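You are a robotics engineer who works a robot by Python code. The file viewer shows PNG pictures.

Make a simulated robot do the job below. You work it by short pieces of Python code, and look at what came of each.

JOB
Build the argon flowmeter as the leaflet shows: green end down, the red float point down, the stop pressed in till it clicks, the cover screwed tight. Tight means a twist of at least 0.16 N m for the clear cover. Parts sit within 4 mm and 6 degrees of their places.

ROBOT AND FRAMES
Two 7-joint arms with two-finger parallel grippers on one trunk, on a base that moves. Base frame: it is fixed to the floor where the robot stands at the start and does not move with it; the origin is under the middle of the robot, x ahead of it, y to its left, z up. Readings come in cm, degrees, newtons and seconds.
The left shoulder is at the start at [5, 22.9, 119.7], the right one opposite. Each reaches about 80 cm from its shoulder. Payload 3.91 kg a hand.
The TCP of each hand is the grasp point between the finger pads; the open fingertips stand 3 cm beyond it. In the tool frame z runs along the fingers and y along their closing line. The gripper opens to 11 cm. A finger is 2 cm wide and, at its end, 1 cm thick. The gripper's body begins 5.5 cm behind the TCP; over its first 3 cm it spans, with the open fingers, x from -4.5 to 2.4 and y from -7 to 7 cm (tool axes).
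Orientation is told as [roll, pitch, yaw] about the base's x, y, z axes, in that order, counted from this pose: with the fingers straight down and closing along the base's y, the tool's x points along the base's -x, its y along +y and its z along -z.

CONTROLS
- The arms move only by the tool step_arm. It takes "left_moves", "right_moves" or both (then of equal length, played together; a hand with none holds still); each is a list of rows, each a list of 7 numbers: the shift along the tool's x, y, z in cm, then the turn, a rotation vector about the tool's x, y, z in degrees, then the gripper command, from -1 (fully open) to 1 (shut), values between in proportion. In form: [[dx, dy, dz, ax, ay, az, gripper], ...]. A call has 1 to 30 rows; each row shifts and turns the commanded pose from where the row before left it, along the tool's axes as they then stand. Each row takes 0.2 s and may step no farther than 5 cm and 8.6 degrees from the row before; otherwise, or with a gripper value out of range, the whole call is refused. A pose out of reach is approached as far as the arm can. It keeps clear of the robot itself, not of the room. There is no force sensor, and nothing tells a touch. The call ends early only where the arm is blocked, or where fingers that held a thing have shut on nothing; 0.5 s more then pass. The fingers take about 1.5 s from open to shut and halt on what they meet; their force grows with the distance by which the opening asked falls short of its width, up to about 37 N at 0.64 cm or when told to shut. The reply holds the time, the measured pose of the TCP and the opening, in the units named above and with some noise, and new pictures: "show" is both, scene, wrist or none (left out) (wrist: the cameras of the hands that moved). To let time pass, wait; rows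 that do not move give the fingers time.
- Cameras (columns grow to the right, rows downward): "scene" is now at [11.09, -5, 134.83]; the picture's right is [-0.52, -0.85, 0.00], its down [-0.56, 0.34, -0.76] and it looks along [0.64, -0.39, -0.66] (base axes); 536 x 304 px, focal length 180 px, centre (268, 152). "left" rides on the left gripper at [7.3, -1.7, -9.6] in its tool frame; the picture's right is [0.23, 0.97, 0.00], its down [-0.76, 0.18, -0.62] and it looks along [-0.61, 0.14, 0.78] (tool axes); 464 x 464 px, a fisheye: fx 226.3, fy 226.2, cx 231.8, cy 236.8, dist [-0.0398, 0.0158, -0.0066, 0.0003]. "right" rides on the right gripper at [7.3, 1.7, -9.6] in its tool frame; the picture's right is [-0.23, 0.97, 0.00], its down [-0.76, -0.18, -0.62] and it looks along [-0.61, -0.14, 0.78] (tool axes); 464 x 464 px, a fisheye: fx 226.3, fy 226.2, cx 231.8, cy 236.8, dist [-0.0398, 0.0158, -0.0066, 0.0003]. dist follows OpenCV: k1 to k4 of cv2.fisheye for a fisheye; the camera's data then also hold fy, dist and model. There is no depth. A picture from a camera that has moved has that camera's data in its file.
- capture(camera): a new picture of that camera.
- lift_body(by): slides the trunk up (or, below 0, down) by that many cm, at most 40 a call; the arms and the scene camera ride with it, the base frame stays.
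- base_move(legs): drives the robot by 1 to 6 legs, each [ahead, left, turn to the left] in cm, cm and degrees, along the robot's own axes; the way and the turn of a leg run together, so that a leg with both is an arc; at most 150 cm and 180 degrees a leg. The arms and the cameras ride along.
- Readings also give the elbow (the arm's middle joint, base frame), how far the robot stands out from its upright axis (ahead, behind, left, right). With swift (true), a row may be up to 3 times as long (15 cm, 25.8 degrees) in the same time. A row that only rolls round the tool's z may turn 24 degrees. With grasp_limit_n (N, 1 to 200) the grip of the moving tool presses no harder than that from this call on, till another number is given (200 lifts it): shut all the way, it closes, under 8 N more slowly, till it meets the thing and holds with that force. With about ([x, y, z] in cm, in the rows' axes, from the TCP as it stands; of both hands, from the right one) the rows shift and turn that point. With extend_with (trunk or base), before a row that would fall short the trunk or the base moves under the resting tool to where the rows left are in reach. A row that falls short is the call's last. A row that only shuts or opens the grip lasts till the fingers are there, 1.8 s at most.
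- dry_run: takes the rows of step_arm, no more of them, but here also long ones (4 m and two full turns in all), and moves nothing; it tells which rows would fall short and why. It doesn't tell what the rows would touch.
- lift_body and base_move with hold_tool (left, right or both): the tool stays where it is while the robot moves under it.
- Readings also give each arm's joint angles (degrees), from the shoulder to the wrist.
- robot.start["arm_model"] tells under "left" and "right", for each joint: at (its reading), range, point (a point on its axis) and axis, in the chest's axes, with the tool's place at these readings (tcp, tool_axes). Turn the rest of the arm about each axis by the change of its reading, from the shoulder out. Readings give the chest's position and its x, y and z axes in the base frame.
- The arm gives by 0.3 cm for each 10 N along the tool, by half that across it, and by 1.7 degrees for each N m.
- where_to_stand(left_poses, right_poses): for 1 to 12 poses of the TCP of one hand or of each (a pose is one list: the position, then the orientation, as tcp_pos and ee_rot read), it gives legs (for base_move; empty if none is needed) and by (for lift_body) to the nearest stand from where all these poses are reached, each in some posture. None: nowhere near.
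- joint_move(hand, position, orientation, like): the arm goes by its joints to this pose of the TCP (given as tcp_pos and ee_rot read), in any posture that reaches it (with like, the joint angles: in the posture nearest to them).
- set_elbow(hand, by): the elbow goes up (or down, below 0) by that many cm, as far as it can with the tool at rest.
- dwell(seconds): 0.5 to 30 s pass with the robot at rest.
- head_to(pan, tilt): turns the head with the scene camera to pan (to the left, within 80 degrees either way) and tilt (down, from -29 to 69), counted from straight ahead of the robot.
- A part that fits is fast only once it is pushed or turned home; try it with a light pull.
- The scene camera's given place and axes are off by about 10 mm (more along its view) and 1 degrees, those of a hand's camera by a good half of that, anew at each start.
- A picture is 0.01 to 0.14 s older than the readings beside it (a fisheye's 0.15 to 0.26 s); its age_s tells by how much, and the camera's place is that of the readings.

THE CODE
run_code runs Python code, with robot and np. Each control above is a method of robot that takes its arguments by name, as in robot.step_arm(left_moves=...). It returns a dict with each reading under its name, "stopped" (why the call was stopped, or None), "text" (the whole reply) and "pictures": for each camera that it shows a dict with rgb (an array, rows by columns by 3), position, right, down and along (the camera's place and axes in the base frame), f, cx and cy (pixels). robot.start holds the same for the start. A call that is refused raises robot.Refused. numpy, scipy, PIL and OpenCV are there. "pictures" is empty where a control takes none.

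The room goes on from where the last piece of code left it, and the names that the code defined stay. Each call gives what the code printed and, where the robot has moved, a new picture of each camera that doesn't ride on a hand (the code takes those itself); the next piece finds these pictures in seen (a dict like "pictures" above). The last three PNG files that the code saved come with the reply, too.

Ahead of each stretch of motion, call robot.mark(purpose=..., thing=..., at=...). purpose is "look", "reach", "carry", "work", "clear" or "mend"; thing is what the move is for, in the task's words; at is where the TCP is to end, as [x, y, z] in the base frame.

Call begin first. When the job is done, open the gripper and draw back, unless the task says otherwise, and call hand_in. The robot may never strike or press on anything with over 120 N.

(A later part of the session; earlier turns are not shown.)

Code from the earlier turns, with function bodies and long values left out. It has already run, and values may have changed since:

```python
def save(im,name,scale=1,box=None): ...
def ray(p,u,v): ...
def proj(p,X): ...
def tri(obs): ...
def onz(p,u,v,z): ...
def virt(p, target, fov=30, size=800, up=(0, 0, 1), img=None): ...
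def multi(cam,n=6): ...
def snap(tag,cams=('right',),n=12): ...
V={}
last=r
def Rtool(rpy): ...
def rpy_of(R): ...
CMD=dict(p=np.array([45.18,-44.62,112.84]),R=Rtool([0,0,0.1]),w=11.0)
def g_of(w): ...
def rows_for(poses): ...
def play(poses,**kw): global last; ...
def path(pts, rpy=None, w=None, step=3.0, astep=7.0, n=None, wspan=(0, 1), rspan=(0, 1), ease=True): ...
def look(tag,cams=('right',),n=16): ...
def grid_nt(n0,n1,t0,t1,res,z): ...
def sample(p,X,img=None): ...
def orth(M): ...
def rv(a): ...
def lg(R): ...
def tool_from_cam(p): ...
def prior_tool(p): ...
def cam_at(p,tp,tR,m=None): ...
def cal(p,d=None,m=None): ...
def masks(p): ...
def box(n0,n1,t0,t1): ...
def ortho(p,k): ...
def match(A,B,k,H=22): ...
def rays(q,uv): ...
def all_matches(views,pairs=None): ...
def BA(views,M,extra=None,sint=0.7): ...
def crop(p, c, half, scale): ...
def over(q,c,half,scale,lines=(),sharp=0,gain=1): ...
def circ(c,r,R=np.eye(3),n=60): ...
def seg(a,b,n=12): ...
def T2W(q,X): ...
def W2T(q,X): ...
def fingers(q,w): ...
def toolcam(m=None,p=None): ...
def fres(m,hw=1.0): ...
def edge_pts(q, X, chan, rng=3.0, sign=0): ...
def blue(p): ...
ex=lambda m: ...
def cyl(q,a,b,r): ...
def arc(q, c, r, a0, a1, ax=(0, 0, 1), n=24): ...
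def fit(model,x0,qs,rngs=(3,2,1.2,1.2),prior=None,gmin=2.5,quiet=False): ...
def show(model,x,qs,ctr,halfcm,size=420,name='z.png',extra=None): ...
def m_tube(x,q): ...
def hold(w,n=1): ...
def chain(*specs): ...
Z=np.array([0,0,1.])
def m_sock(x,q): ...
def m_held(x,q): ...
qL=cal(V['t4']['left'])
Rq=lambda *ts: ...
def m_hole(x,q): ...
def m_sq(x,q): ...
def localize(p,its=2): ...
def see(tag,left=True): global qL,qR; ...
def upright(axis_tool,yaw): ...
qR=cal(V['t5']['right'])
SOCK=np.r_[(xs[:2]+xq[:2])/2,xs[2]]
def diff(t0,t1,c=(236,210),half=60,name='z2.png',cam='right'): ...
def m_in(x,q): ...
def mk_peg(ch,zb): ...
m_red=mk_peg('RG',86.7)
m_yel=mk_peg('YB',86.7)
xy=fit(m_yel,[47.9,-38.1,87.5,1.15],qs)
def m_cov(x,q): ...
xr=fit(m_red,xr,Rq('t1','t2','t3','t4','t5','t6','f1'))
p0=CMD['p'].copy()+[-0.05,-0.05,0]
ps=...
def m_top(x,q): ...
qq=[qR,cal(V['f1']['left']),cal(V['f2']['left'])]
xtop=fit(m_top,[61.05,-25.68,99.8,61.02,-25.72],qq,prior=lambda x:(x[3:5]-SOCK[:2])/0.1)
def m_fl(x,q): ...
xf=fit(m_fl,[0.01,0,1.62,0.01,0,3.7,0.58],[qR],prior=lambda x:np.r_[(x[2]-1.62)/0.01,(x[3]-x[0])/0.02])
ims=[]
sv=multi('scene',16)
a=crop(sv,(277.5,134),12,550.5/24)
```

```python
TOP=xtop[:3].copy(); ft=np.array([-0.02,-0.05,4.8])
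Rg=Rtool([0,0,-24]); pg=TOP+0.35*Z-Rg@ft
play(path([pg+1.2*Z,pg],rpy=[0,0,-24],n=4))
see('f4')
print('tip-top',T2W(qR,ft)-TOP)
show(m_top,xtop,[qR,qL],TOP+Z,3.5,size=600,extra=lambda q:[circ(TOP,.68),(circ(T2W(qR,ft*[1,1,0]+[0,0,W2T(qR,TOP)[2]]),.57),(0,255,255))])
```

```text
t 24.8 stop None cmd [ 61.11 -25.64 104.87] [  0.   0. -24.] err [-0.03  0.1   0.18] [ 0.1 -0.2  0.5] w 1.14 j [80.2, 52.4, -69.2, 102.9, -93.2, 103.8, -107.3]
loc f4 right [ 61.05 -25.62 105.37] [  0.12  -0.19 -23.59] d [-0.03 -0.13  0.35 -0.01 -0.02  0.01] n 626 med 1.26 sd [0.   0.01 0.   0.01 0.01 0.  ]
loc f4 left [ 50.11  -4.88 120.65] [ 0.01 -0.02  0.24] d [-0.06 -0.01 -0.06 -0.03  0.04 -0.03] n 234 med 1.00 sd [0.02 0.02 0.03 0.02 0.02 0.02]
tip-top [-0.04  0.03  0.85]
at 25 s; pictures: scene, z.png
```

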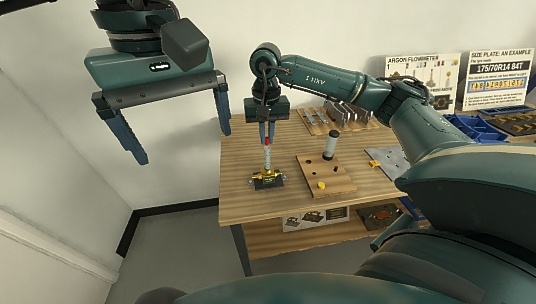

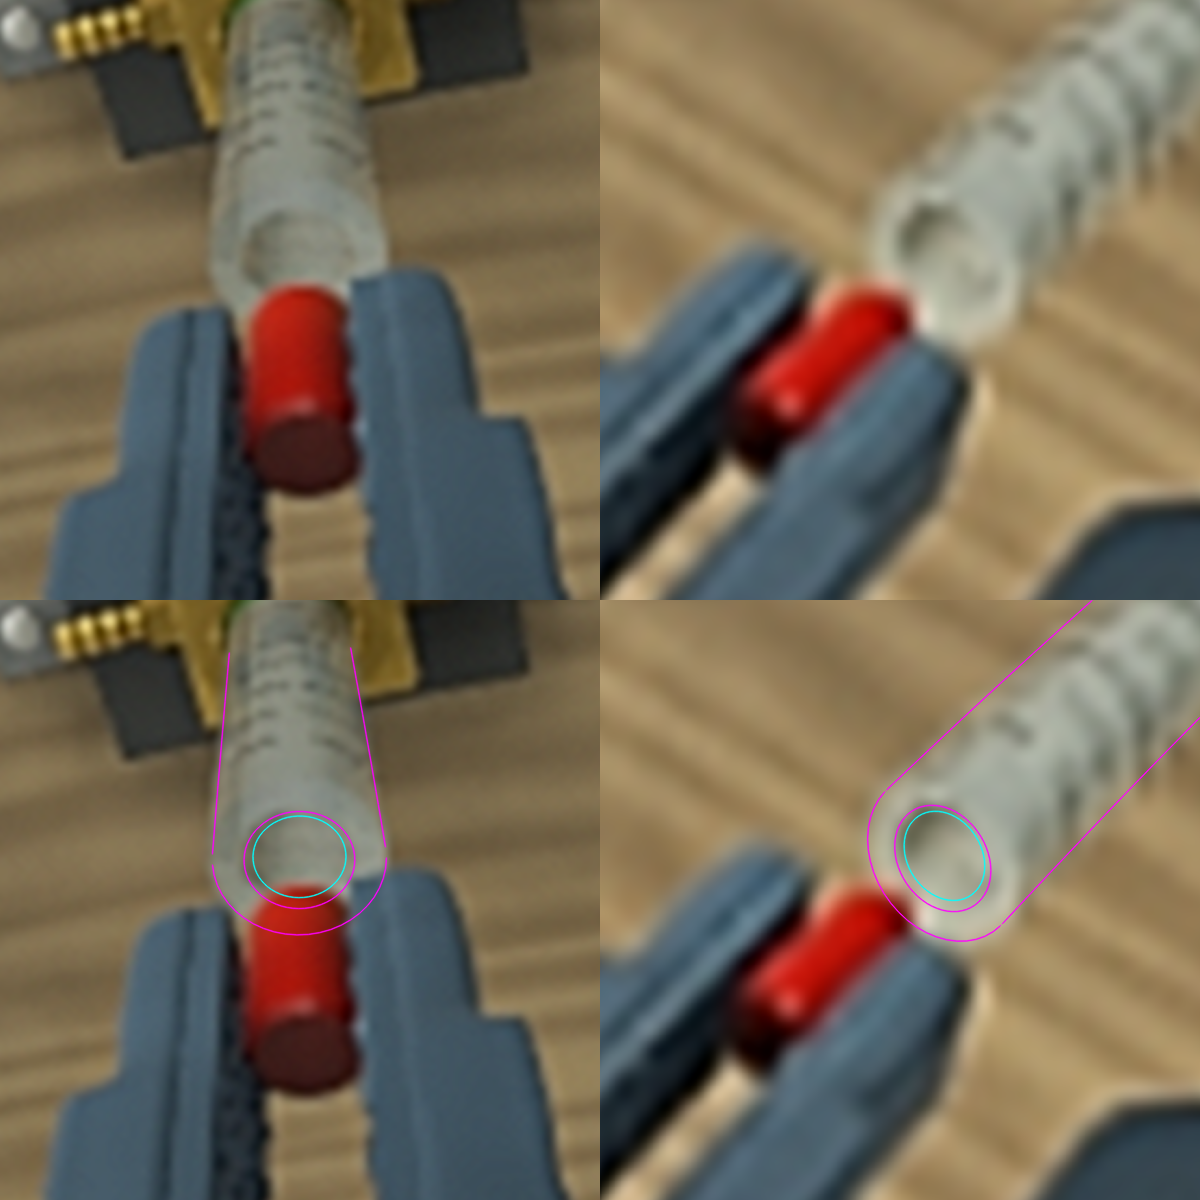

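```python
pg=CMD['p']+[0.03,-0.06,0]; pg[2]=TOP[2]+3.3
play(path([pg],n=6))
see('f5')
print('tip-top',T2W(qR,ft)-TOP)
show(m_top,xtop,[qR,qL],TOP+Z,3.5,size=600,extra=lambda q:[circ(TOP,.68),(circ(T2W(qR,ft*[1,1,0]+[0,0,W2T(qR,TOP)[2]]),.57),(0,255,255))])
diff('f4','f5',(236,215),30)
```

```text
t 26.1 stop None cmd [ 61.08 -25.68 103.02] [  0.12  -0.19 -23.59] err [-0.    0.25  0.03] [ 0.08 -0.21 -0.01] w 1.14 j [78.0, 52.7, -70.1, 103.3, -95.1, 101.4, -107.5]
loc f5 right [ 61.14 -25.44 103.08] [  0.14  -0.22 -23.59] d [0.09 0.02 0.01 0.06 0.18 0.  ] n 602 med 1.21 sd [0.   0.01 0.   0.01 0.01 0.  ]
loc f5 left [ 50.11  -4.89 120.64] [-0.   -0.01  0.22] d [ 0.01 -0.08 -0.11  0.09  0.14 -0.03] n 222 med 0.94 sd [0.02 0.02 0.03 0.02 0.03 0.02]
tip-top [ 0.05  0.2  -1.44]
at 26 s; pictures: scene, z.png, z2.png
```

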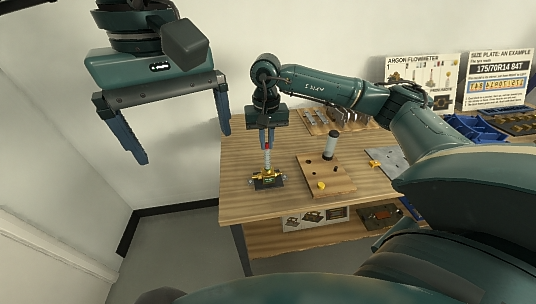

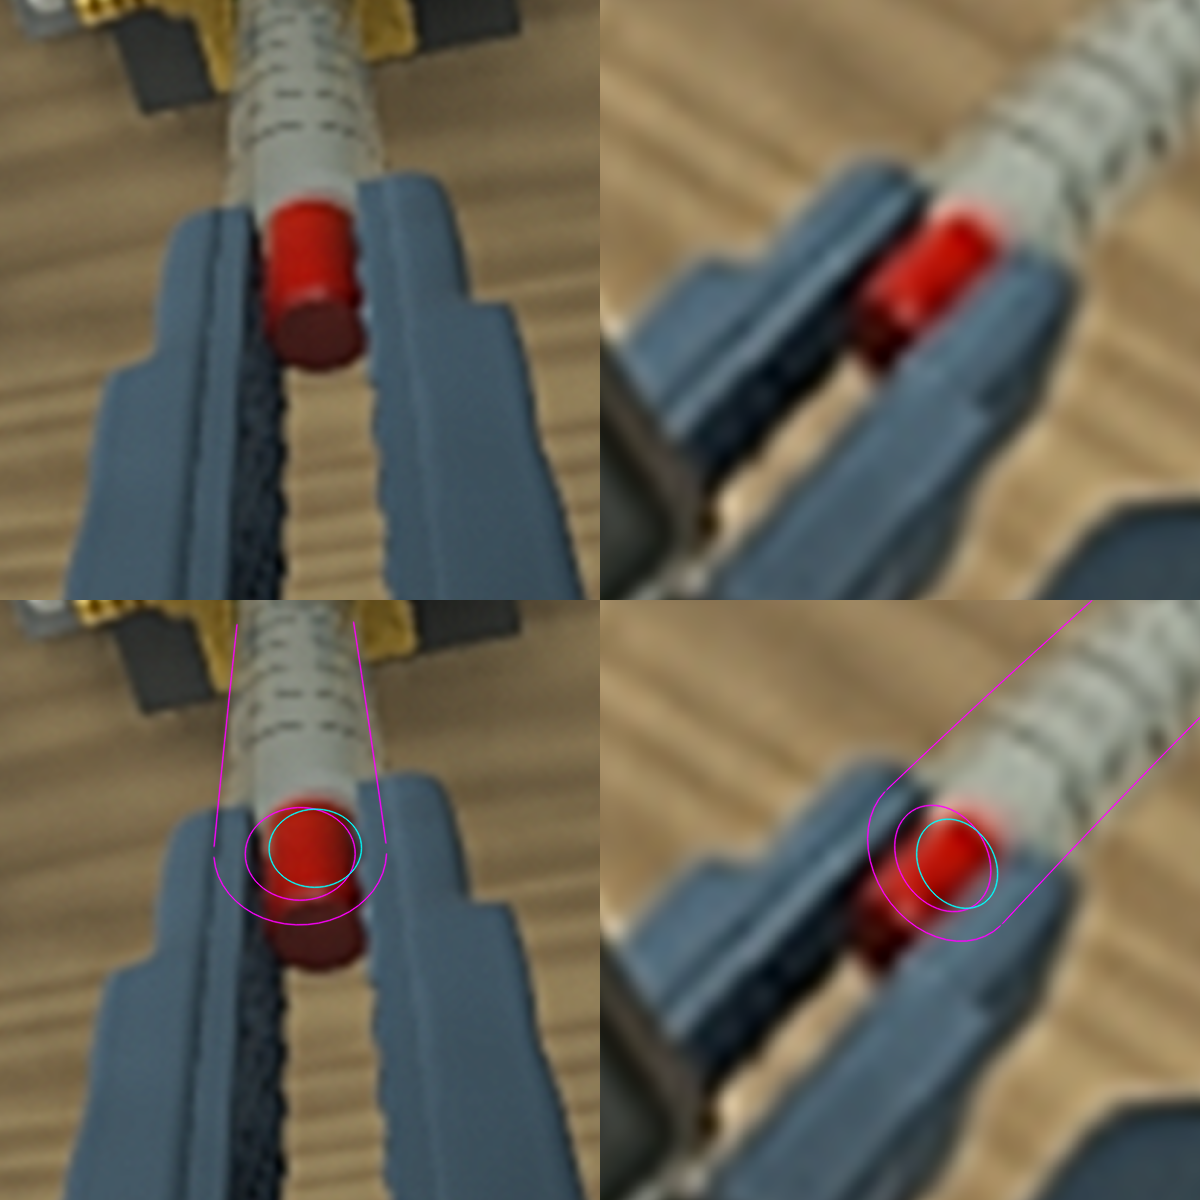

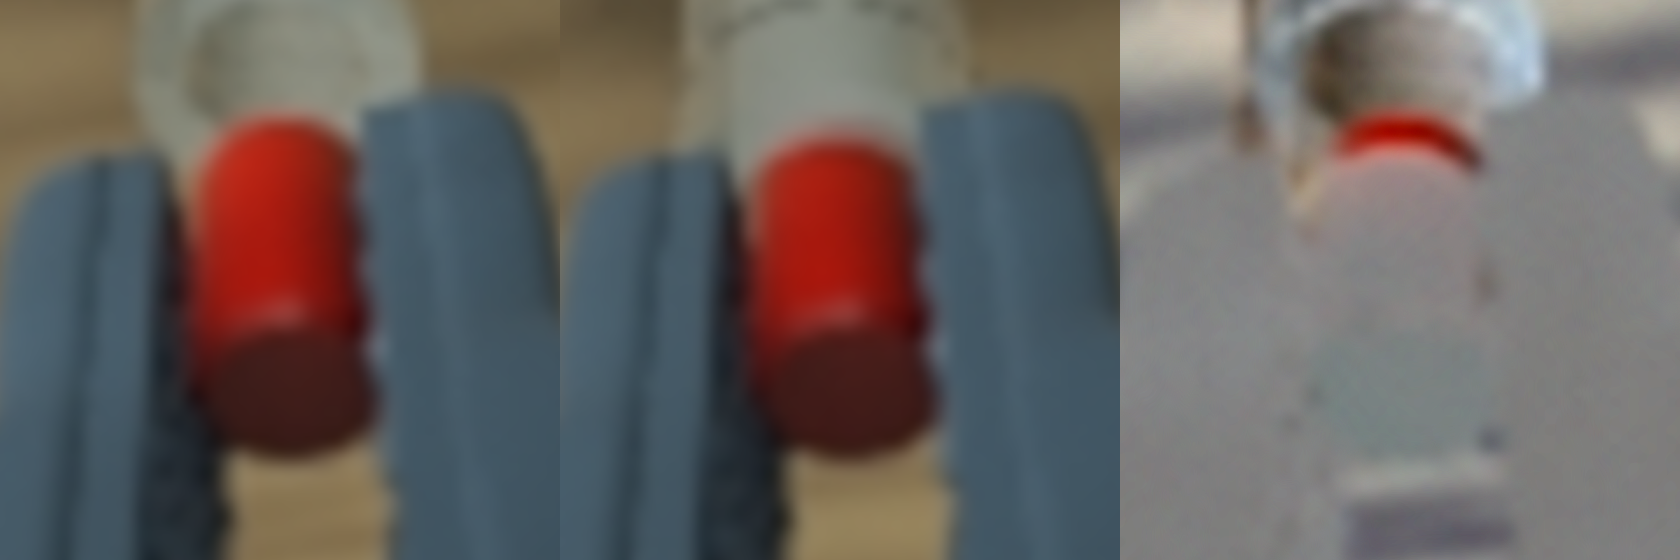

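```python
pg=CMD['p']+[-0.05,-0.17,-0.08]
robot.mark(purpose='clear',thing='red float',at=pg.round(2).tolist())
ps=path([pg],n=1); ps+=[(ps[-1][0],ps[-1][1],3.8)]
play(ps)
see('f6')
show(m_top,xtop,[qR,qL],TOP-2*Z,6,size=700,extra=lambda q:[circ(TOP,.68)])
diff('f3','f6',proj(qL,SOCK+4*Z),25,'z2.png','left')
```

```text
t 27.0 stop None cmd [ 61.09 -25.61 103.  ] [  0.14  -0.22 -23.59] err [ 0.19 -0.05  0.05] [-0.14 -0.08 -0.01] w 3.82 j [77.9, 52.8, -70.1, 102.9, -95.0, 101.5, -108.0]
loc f6 right [ 61.19 -25.63 102.96] [  0.11  -0.07 -23.62] d [-0.01 -0.03 -0.13  0.18  0.13  0.03] n 567 med 1.17 sd [0.   0.01 0.   0.01 0.01 0.  ]
loc f6 left [ 50.05  -4.84 120.64] [-0.02 -0.04  0.22] d [-0.03 -0.06 -0.09  0.08  0.09 -0.04] n 219 med 0.99 sd [0.02 0.02 0.03 0.02 0.03 0.02]
at 27 s; pictures: scene, z.png, z2.png
```

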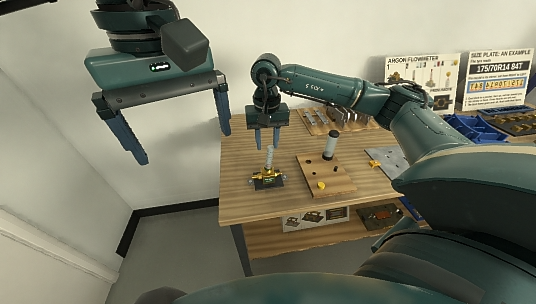

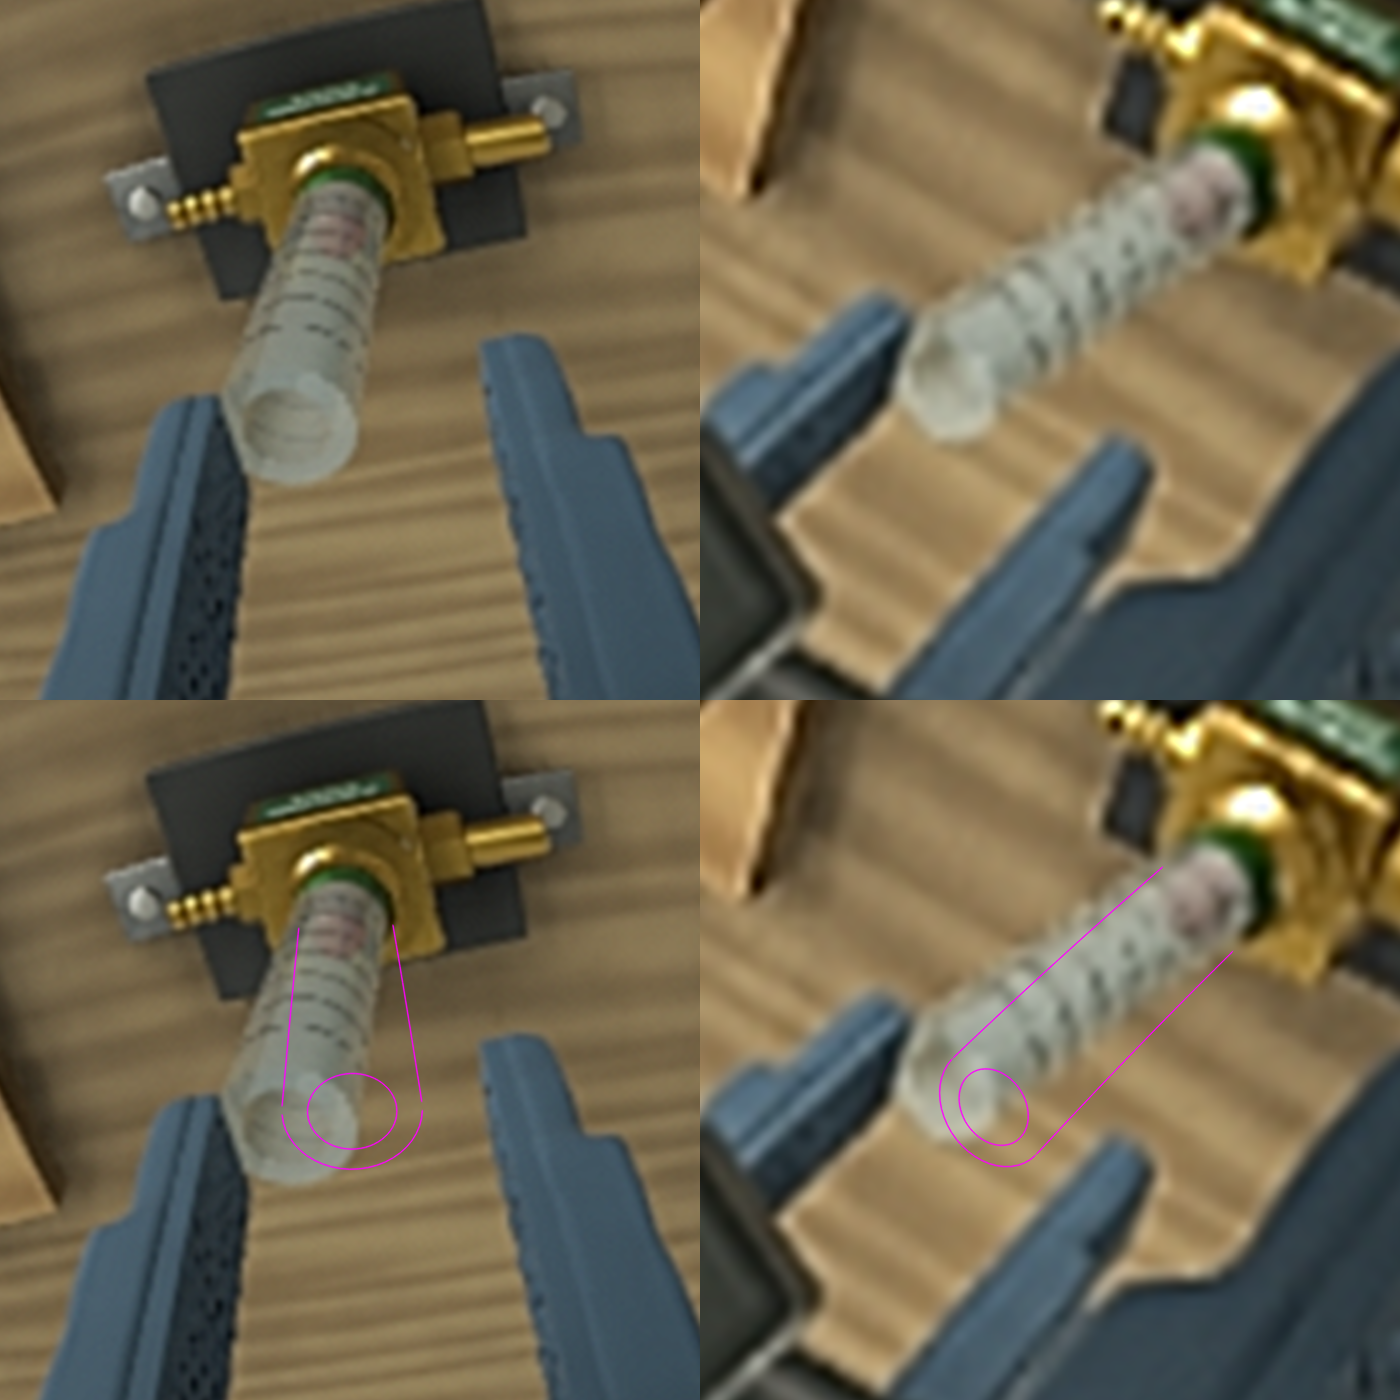

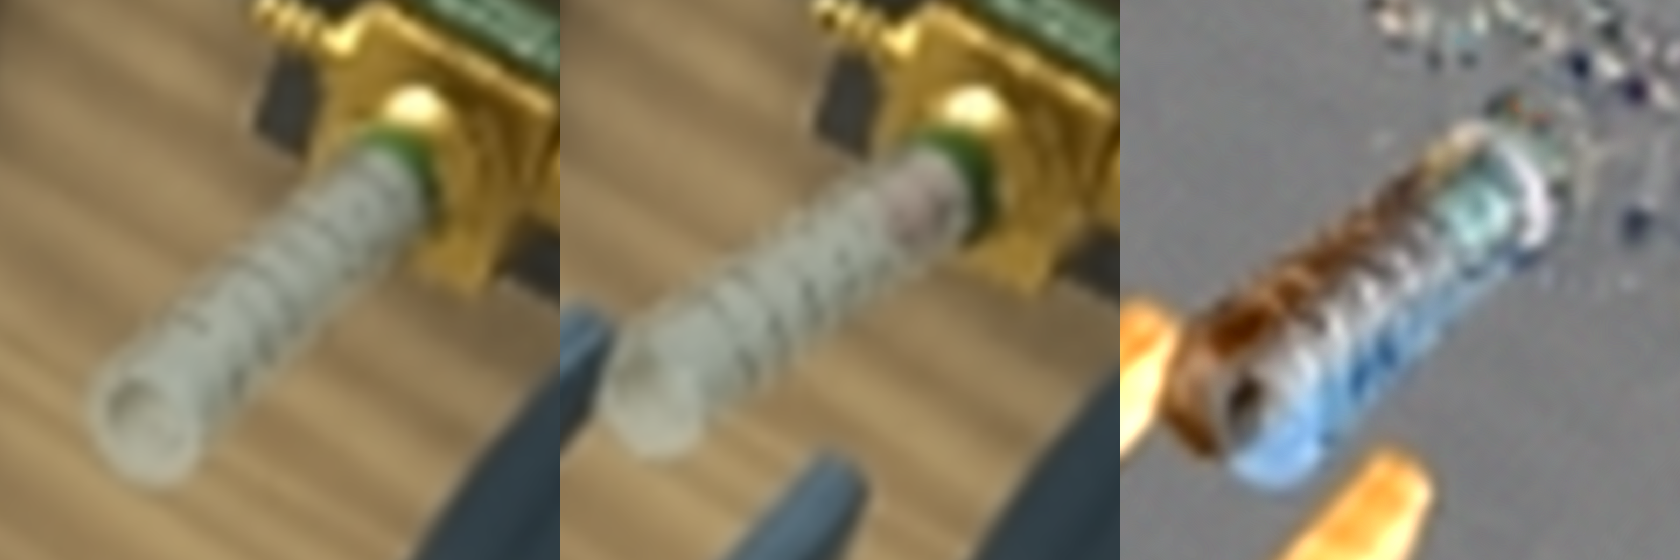

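```python
see('f7')
xt7=fit(m_top,[60.8,-26.6,99.8,61.02,-25.78],[qR,qL],prior=lambda x:(x[3:5]-SOCK[:2])/0.1)
print(xt7[:3]-SOCK,W2T(qR,xt7[:3]))
show(m_top,xt7,[qR,qL],TOP-2*Z,6,size=700)
diff('f6','f7',(236,195),50)
sv=multi('scene',16); save(crop(sv,(268,155),30,14),'s.png')
```

```text
loc f7 right [ 61.19 -25.63 102.96] [  0.11  -0.07 -23.62] d [-0.01 -0.03 -0.14  0.18  0.12  0.03] n 571 med 1.18 sd [0.   0.01 0.   0.01 0.01 0.  ]
loc f7 left [ 50.05  -4.84 120.64] [-0.03 -0.04  0.22] d [-0.03 -0.06 -0.09  0.07  0.1  -0.04] n 219 med 1.00 sd [0.02 0.02 0.03 0.02 0.03 0.02]
fit [ 60.63 -26.59  99.96  60.94 -25.73] sd [0.06 0.06 0.1  0.05 0.05] n 118 mad 0.30
[-0.39 -0.86  9.16] [ 0.14 -1.11  3.  ]
at 27 s; pictures: z.png, z2.png, s.png
```

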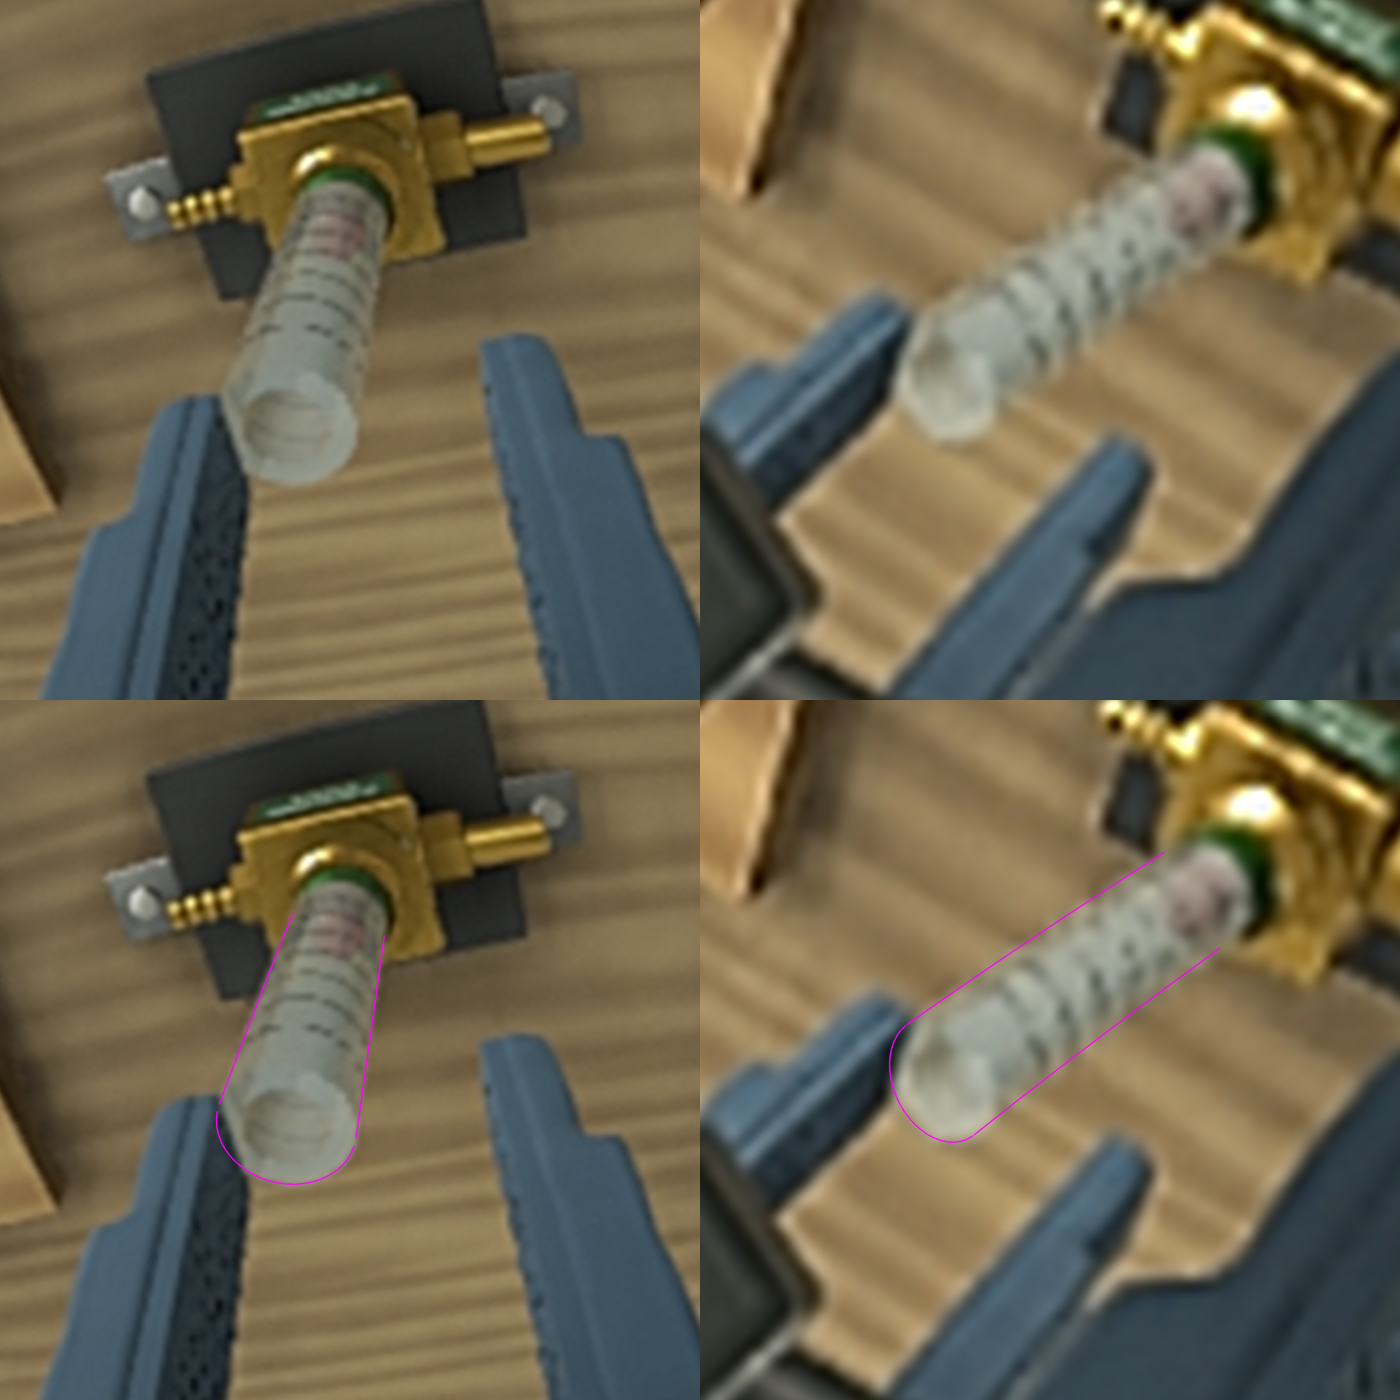

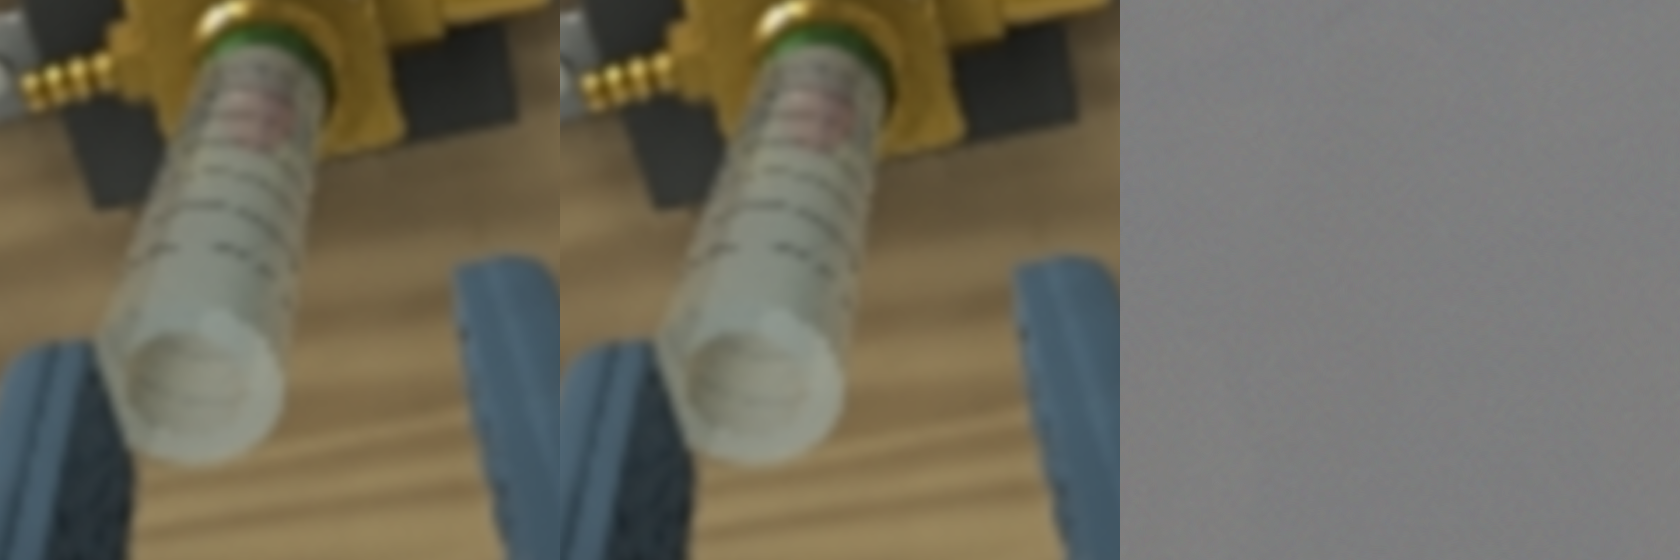

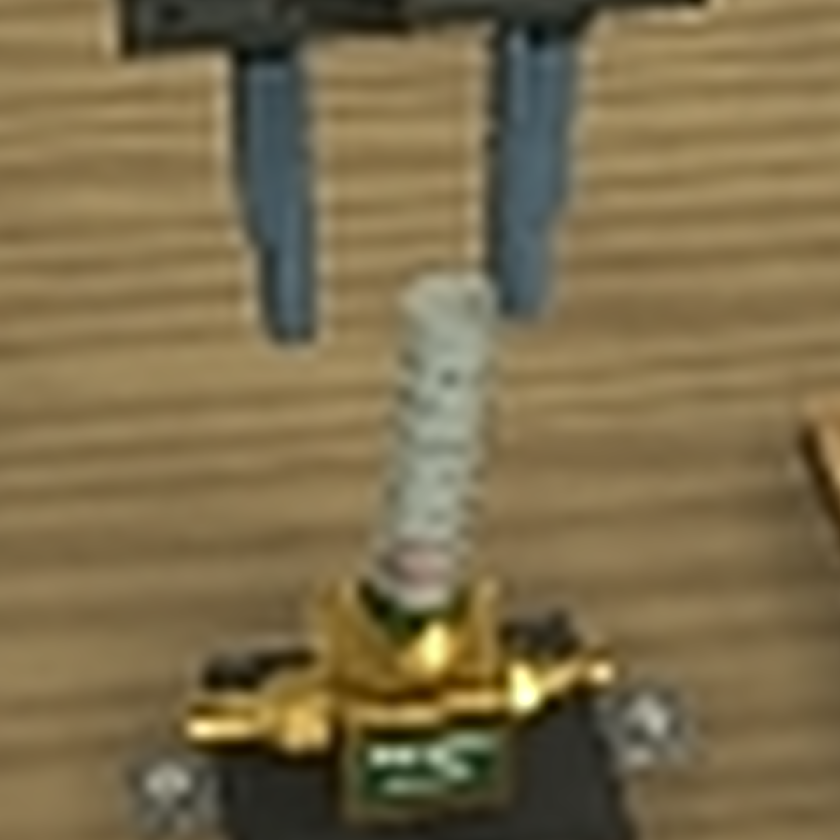

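```python
pg=CMD['p']+2.5*Z
robot.mark(purpose='clear',thing='red float',at=pg.round(2).tolist())
play(path([pg],n=4))
see('f8')
xt8=fit(m_top,xtop,[qR,qL],prior=lambda x:(x[3:5]-SOCK[:2])/0.1)
print(xt8[:3]-SOCK)
show(m_top,xt8,[qR,qL],TOP-2*Z,6,size=700)
```

```text
t 28.3 stop None cmd [ 61.19 -25.63 105.46] [  0.11  -0.07 -23.62] err [-0.16 -0.14 -0.3 ] [-0.01 -0.03  0.12] w 3.81 j [80.0, 52.7, -68.9, 103.1, -93.0, 103.9, -107.4]
loc f8 right [ 61.03 -25.61 105.01] [  0.14  -0.08 -23.64] d [ 0.05  0.14 -0.13  0.03 -0.   -0.05] n 606 med 1.32 sd [0.   0.01 0.   0.01 0.01 0.  ]
loc f8 left [ 50.1   -4.89 120.65] [ 0.01 -0.03  0.23] d [-0.11  0.04 -0.06  0.06  0.07 -0.12] n 224 med 0.95 sd [0.02 0.02 0.03 0.02 0.03 0.02]
fit [ 61.08 -25.6   99.86  61.01 -25.66] sd [0.05 0.04 0.08 0.05 0.04] n 125 mad 0.20
[0.06 0.12 9.07]
at 28 s; pictures: scene, z.png
```

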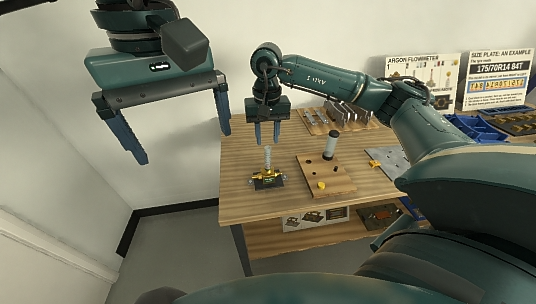

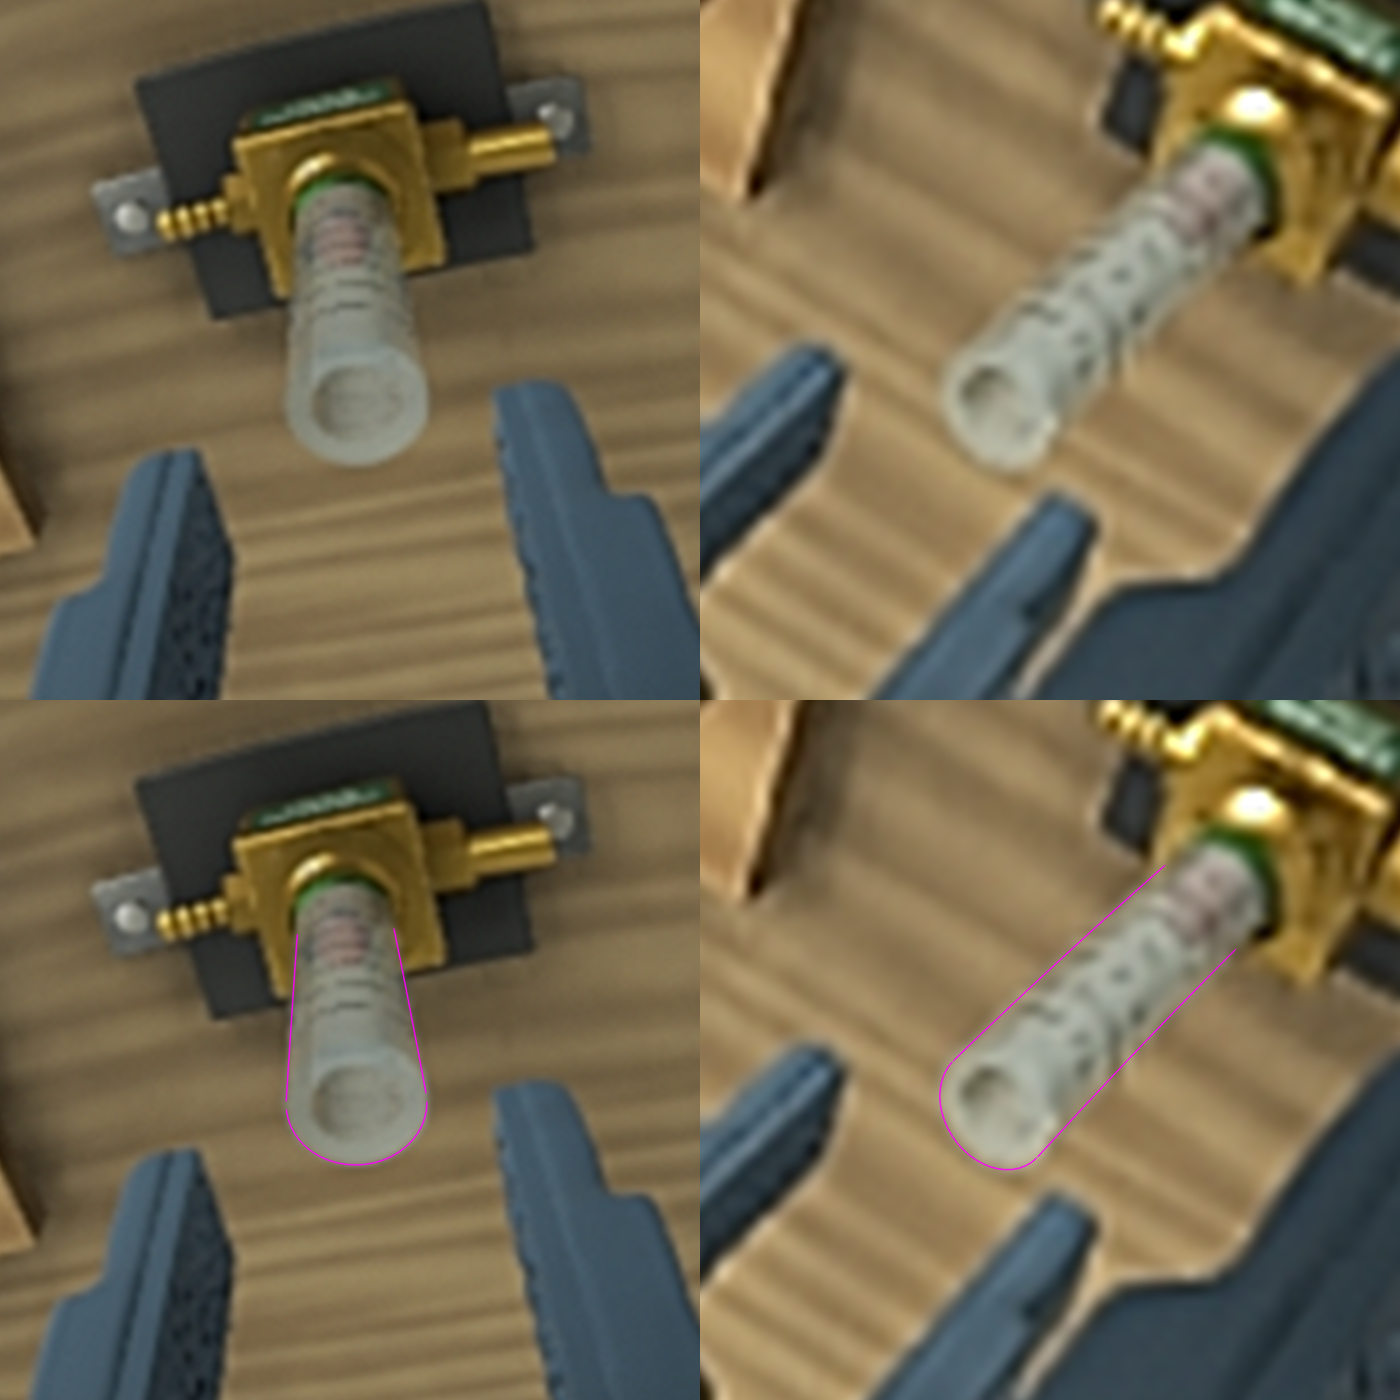

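```python
robot.mark(purpose='reach',thing='yellow stop',at=[47.91,-38.12,89.75])
play(path([[56,-30.5,106.5],[47.91,-38.12,102],[47.91,-38.12,91.6]],rpy=[0,0,-23.5],w=4.0,step=3.2))
see('s1')
xy=fit(m_yel,xy,Rq('t1','t2','t3','t4','t5','t6','f1','f2','s1'))
print(W2T(qR,xy[:3]))
show(m_yel,xy,[qR],xy[:3],4,size=600,extra=lambda q:fingers(q,q['w']))
save(qR['rgb'],'r.png',2)
```

```text
t 31.1 stop None cmd [ 47.91 -38.12  91.6 ] [  0.    0.  -23.5] err [-0.09 -0.04  0.1 ] [0.1 0.  0. ] w 3.81 j [57.9, 87.4, -75.7, 122.3, -100.9, 75.7, -120.3]
loc s1 right [ 47.93 -38.19  91.52] [  0.12  -0.13 -23.57] d [ 0.06  0.02 -0.13 -0.03 -0.12 -0.02] n 294 med 1.73 sd [0.01 0.01 0.01 0.01 0.02 0.01]
loc s1 left [ 50.12  -4.88 120.63] [-0.02 -0.01  0.21] d [-0.09  0.05 -0.08  0.04  0.09 -0.14] n 250 med 1.00 sd [0.02 0.02 0.02 0.02 0.02 0.02]
fit [ 47.92 -38.12  87.39   1.18] sd [0.   0.01 0.02 0.01] n 286 mad 0.10
[0.05 0.05 4.13]
at 31 s; pictures: scene, z.png, r.png
```

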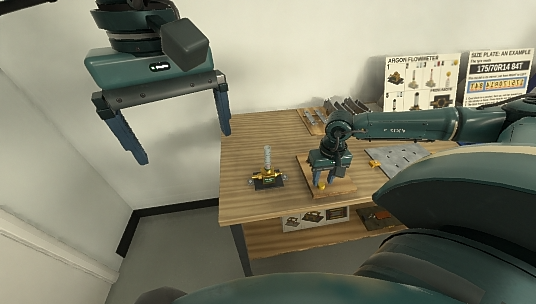

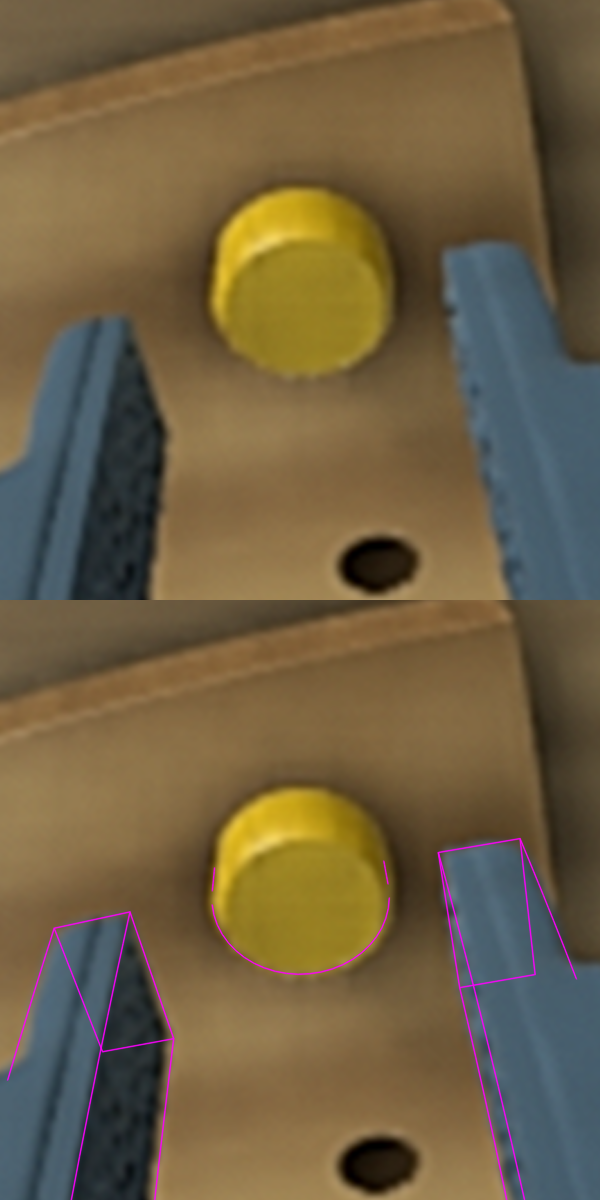

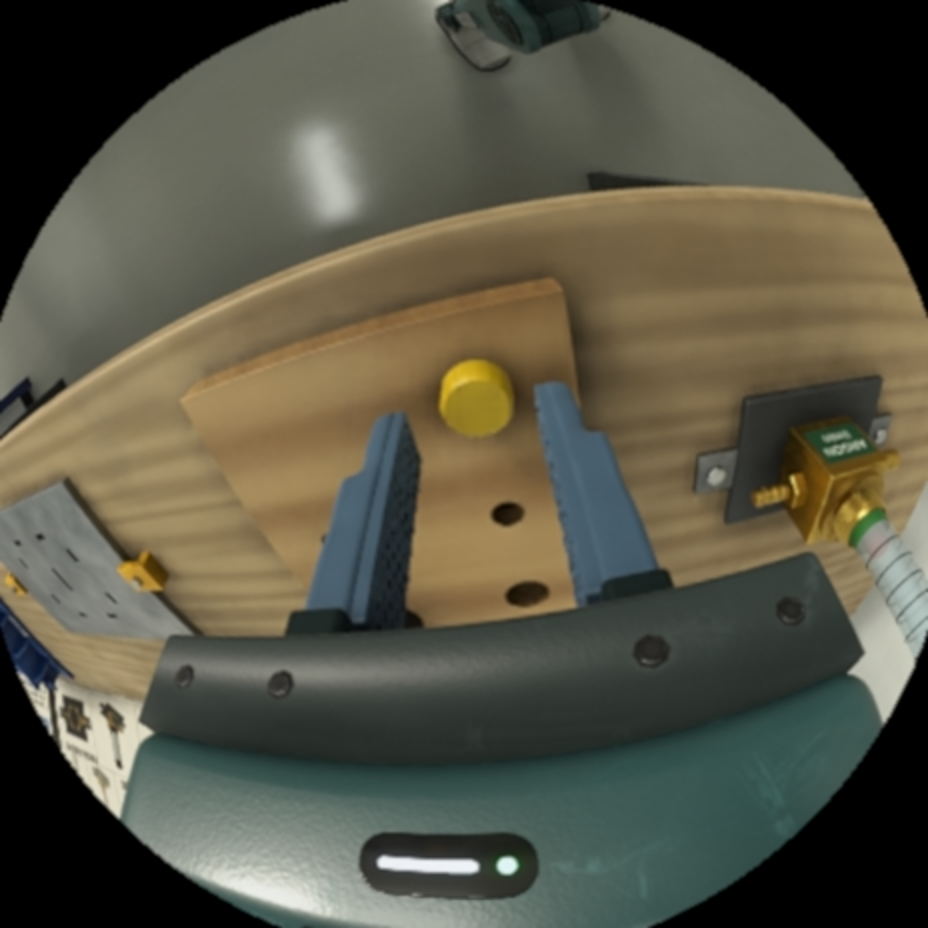

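```python
play(path([[47.93,-38.12,89.68]],rpy=[0,0,-23.5],w=3.4,n=3))
see('s2',left=False)
e=W2T(qR,xy[:3]); print(e)
if e[2]<2.42 and abs(e[0])<0.3 and abs(e[1])<0.2:
    play(hold(0.0),grasp_limit_n=35)
    see('s3',left=False); print(W2T(qR,xy[:3]))
show(m_yel,xy,[qR],xy[:3],4,size=600,extra=lambda q:fingers(q,q['w']))
save(virt(cal(V['s1']['right']),SOCK+2*Z,30,800)['rgb'],'z2.png')
```

```text
t 32.1 stop None cmd [ 47.93 -38.12  89.68] [  0.    0.  -23.5] err [ 0.1  -0.26  0.32] [-0.3  0.1  0.3] w 3.36 j [56.2, 86.3, -76.9, 121.0, -102.9, 73.8, -120.3]
loc s2 right [ 47.87 -38.27  89.96] [ -0.19  -0.11 -23.18] d [-0.12  0.07  0.01  0.01 -0.2   0.12] n 281 med 1.63 sd [0.01 0.02 0.01 0.01 0.02 0.01]
[0.02 0.16 2.57]
at 32 s; pictures: scene, z.png, z2.png
```

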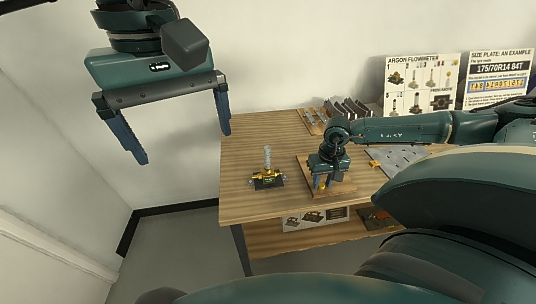

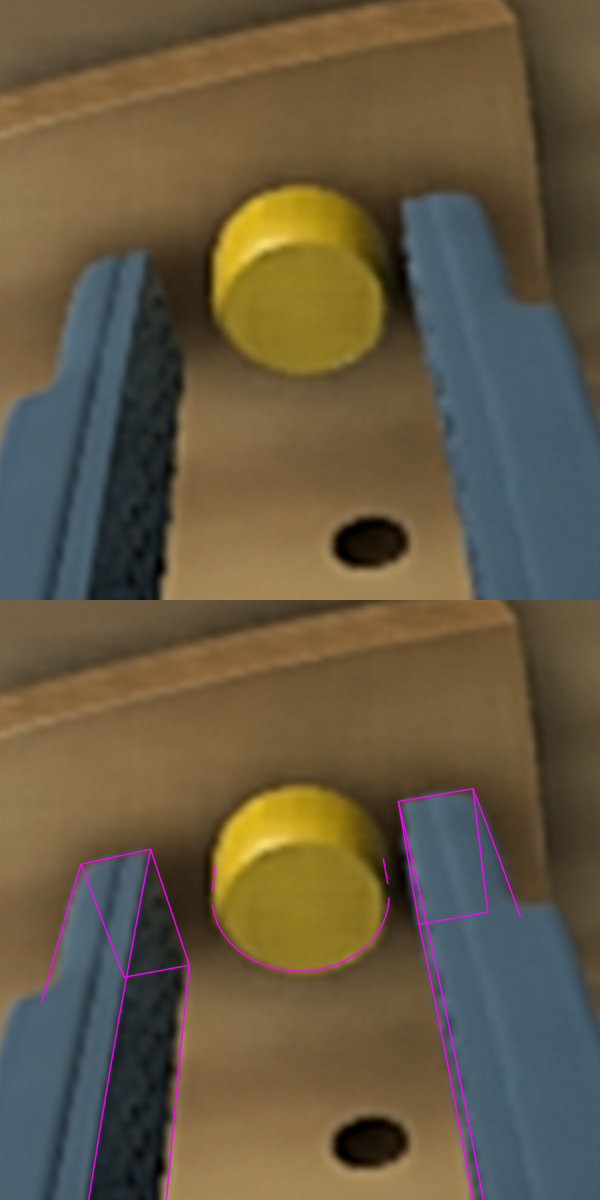

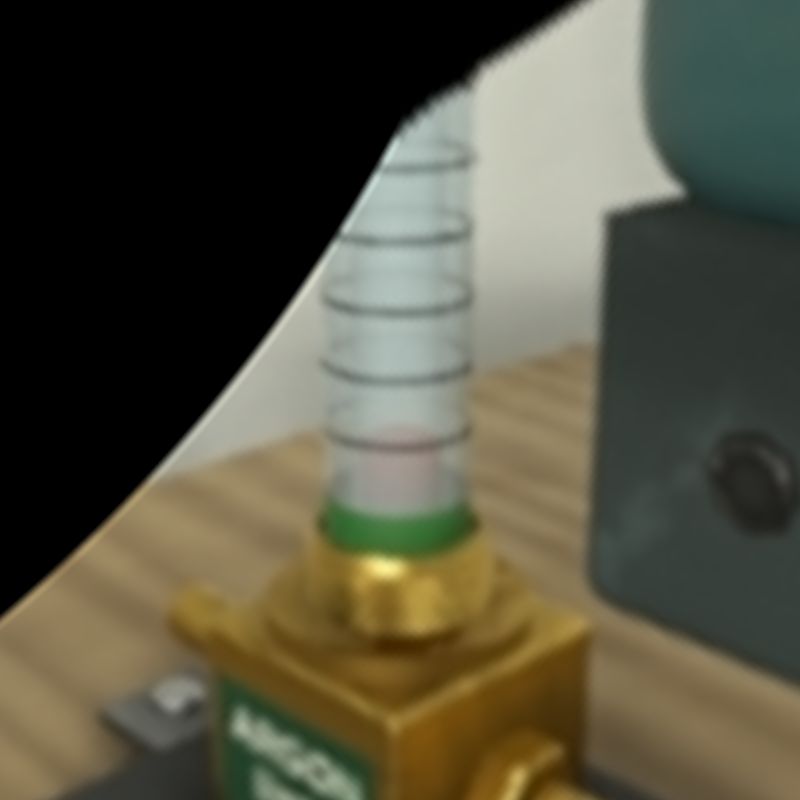

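```python
ps=path([[47.92,-38.14,89.66]],n=1); ps+=[(ps[-1][0],ps[-1][1],0.0)]
play(ps,grasp_limit_n=35)
see('s3',left=False); print(W2T(qR,xy[:3]))
show(m_yel,xy,[qR],xy[:3],4,size=600,extra=lambda q:fingers(q,q['w']))
```

```text
t 32.8 stop None cmd [ 47.92 -38.14  89.66] [ -0.19  -0.11 -23.18] err [-0.05  0.11  0.09] [ 0.09  0.11 -0.02] w 2.26 j [56.0, 86.0, -77.0, 121.1, -103.2, 73.5, -119.8]
loc s3 right [ 47.98 -37.97  89.67] [ -0.21  -0.15 -23.24] d [ 0.05  0.07 -0.08 -0.14 -0.12  0.01] n 274 med 1.60 sd [0.01 0.02 0.01 0.01 0.02 0.01]
[ 0.01 -0.16  2.27]
at 33 s; pictures: scene, z.png
```

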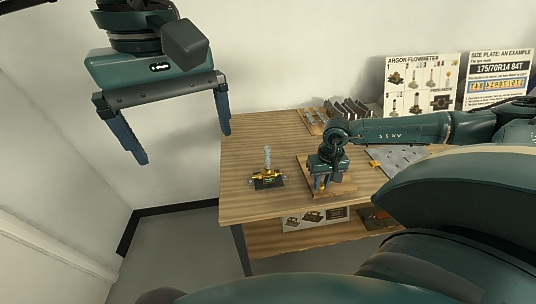

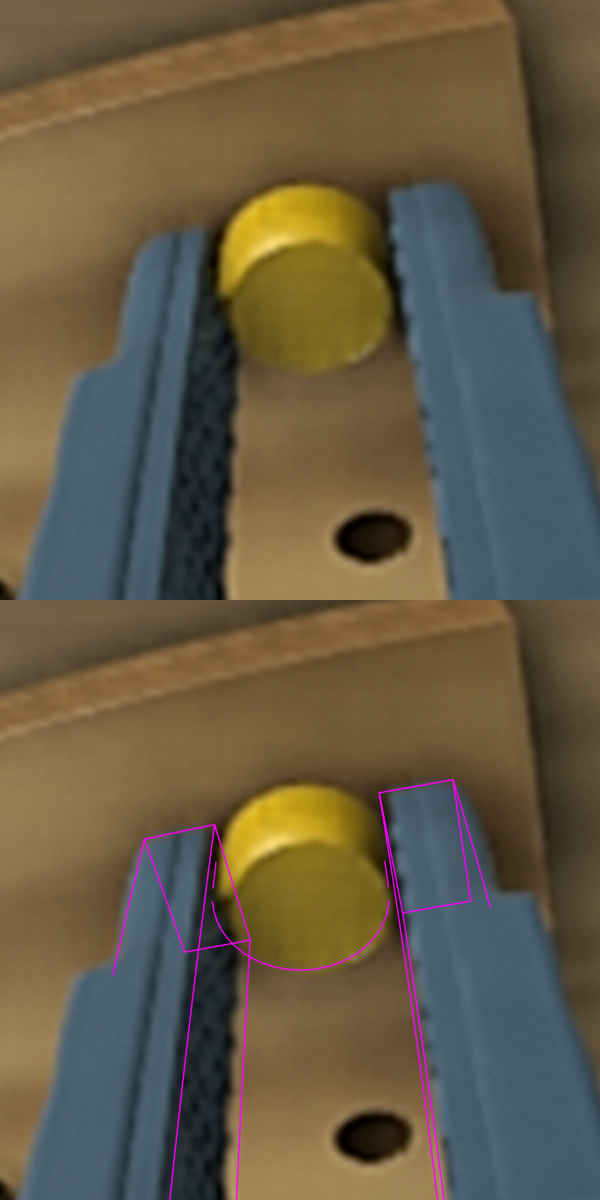

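```python
def settle(s=0.5):
    global last
    last=robot.dwell(seconds=s); print('t',last['clock'],'read',last['right_tcp_pos'],last['right_ee_rot'],last['right_width'])
settle()
see('s4',left=False); print(W2T(qR,xy[:3]))
def m_st(x,q):
    top=T2W(qR,x[:3]); ax=-qR['tR'][:,2]
    return [(arc(q,top,x[3],95,265,ax),'YB',0),(arc(q,top-x[4]*ax,x[3],-60,60,ax),'YB',0)]
xst=fit(m_st,[0,0,2.27,1.17,1.0],[qR],prior=lambda x:(x[2]-W2T(qR,xy[:3])[2])*100)
show(m_st,xst,[qR],xy[:3],4,size=600,extra=lambda q:fingers(q,q['w']))
```

```text
t 33.3 read [47.87, -38.04, 89.74] [-0.1, 0.0, -23.2] 2.26
loc s4 right [ 47.97 -38.    89.66] [ -0.12  -0.1  -23.26] d [ 0.03  0.04 -0.08 -0.05 -0.11 -0.  ] n 276 med 1.56 sd [0.01 0.02 0.01 0.01 0.02 0.01]
[ 0.   -0.13  2.26]
fit [-0.04 -0.02  2.26  1.14  1.19] sd [0.03 0.01 0.   0.03 0.12] n 49 mad 0.29
at 33 s; pictures: scene, z.png
```

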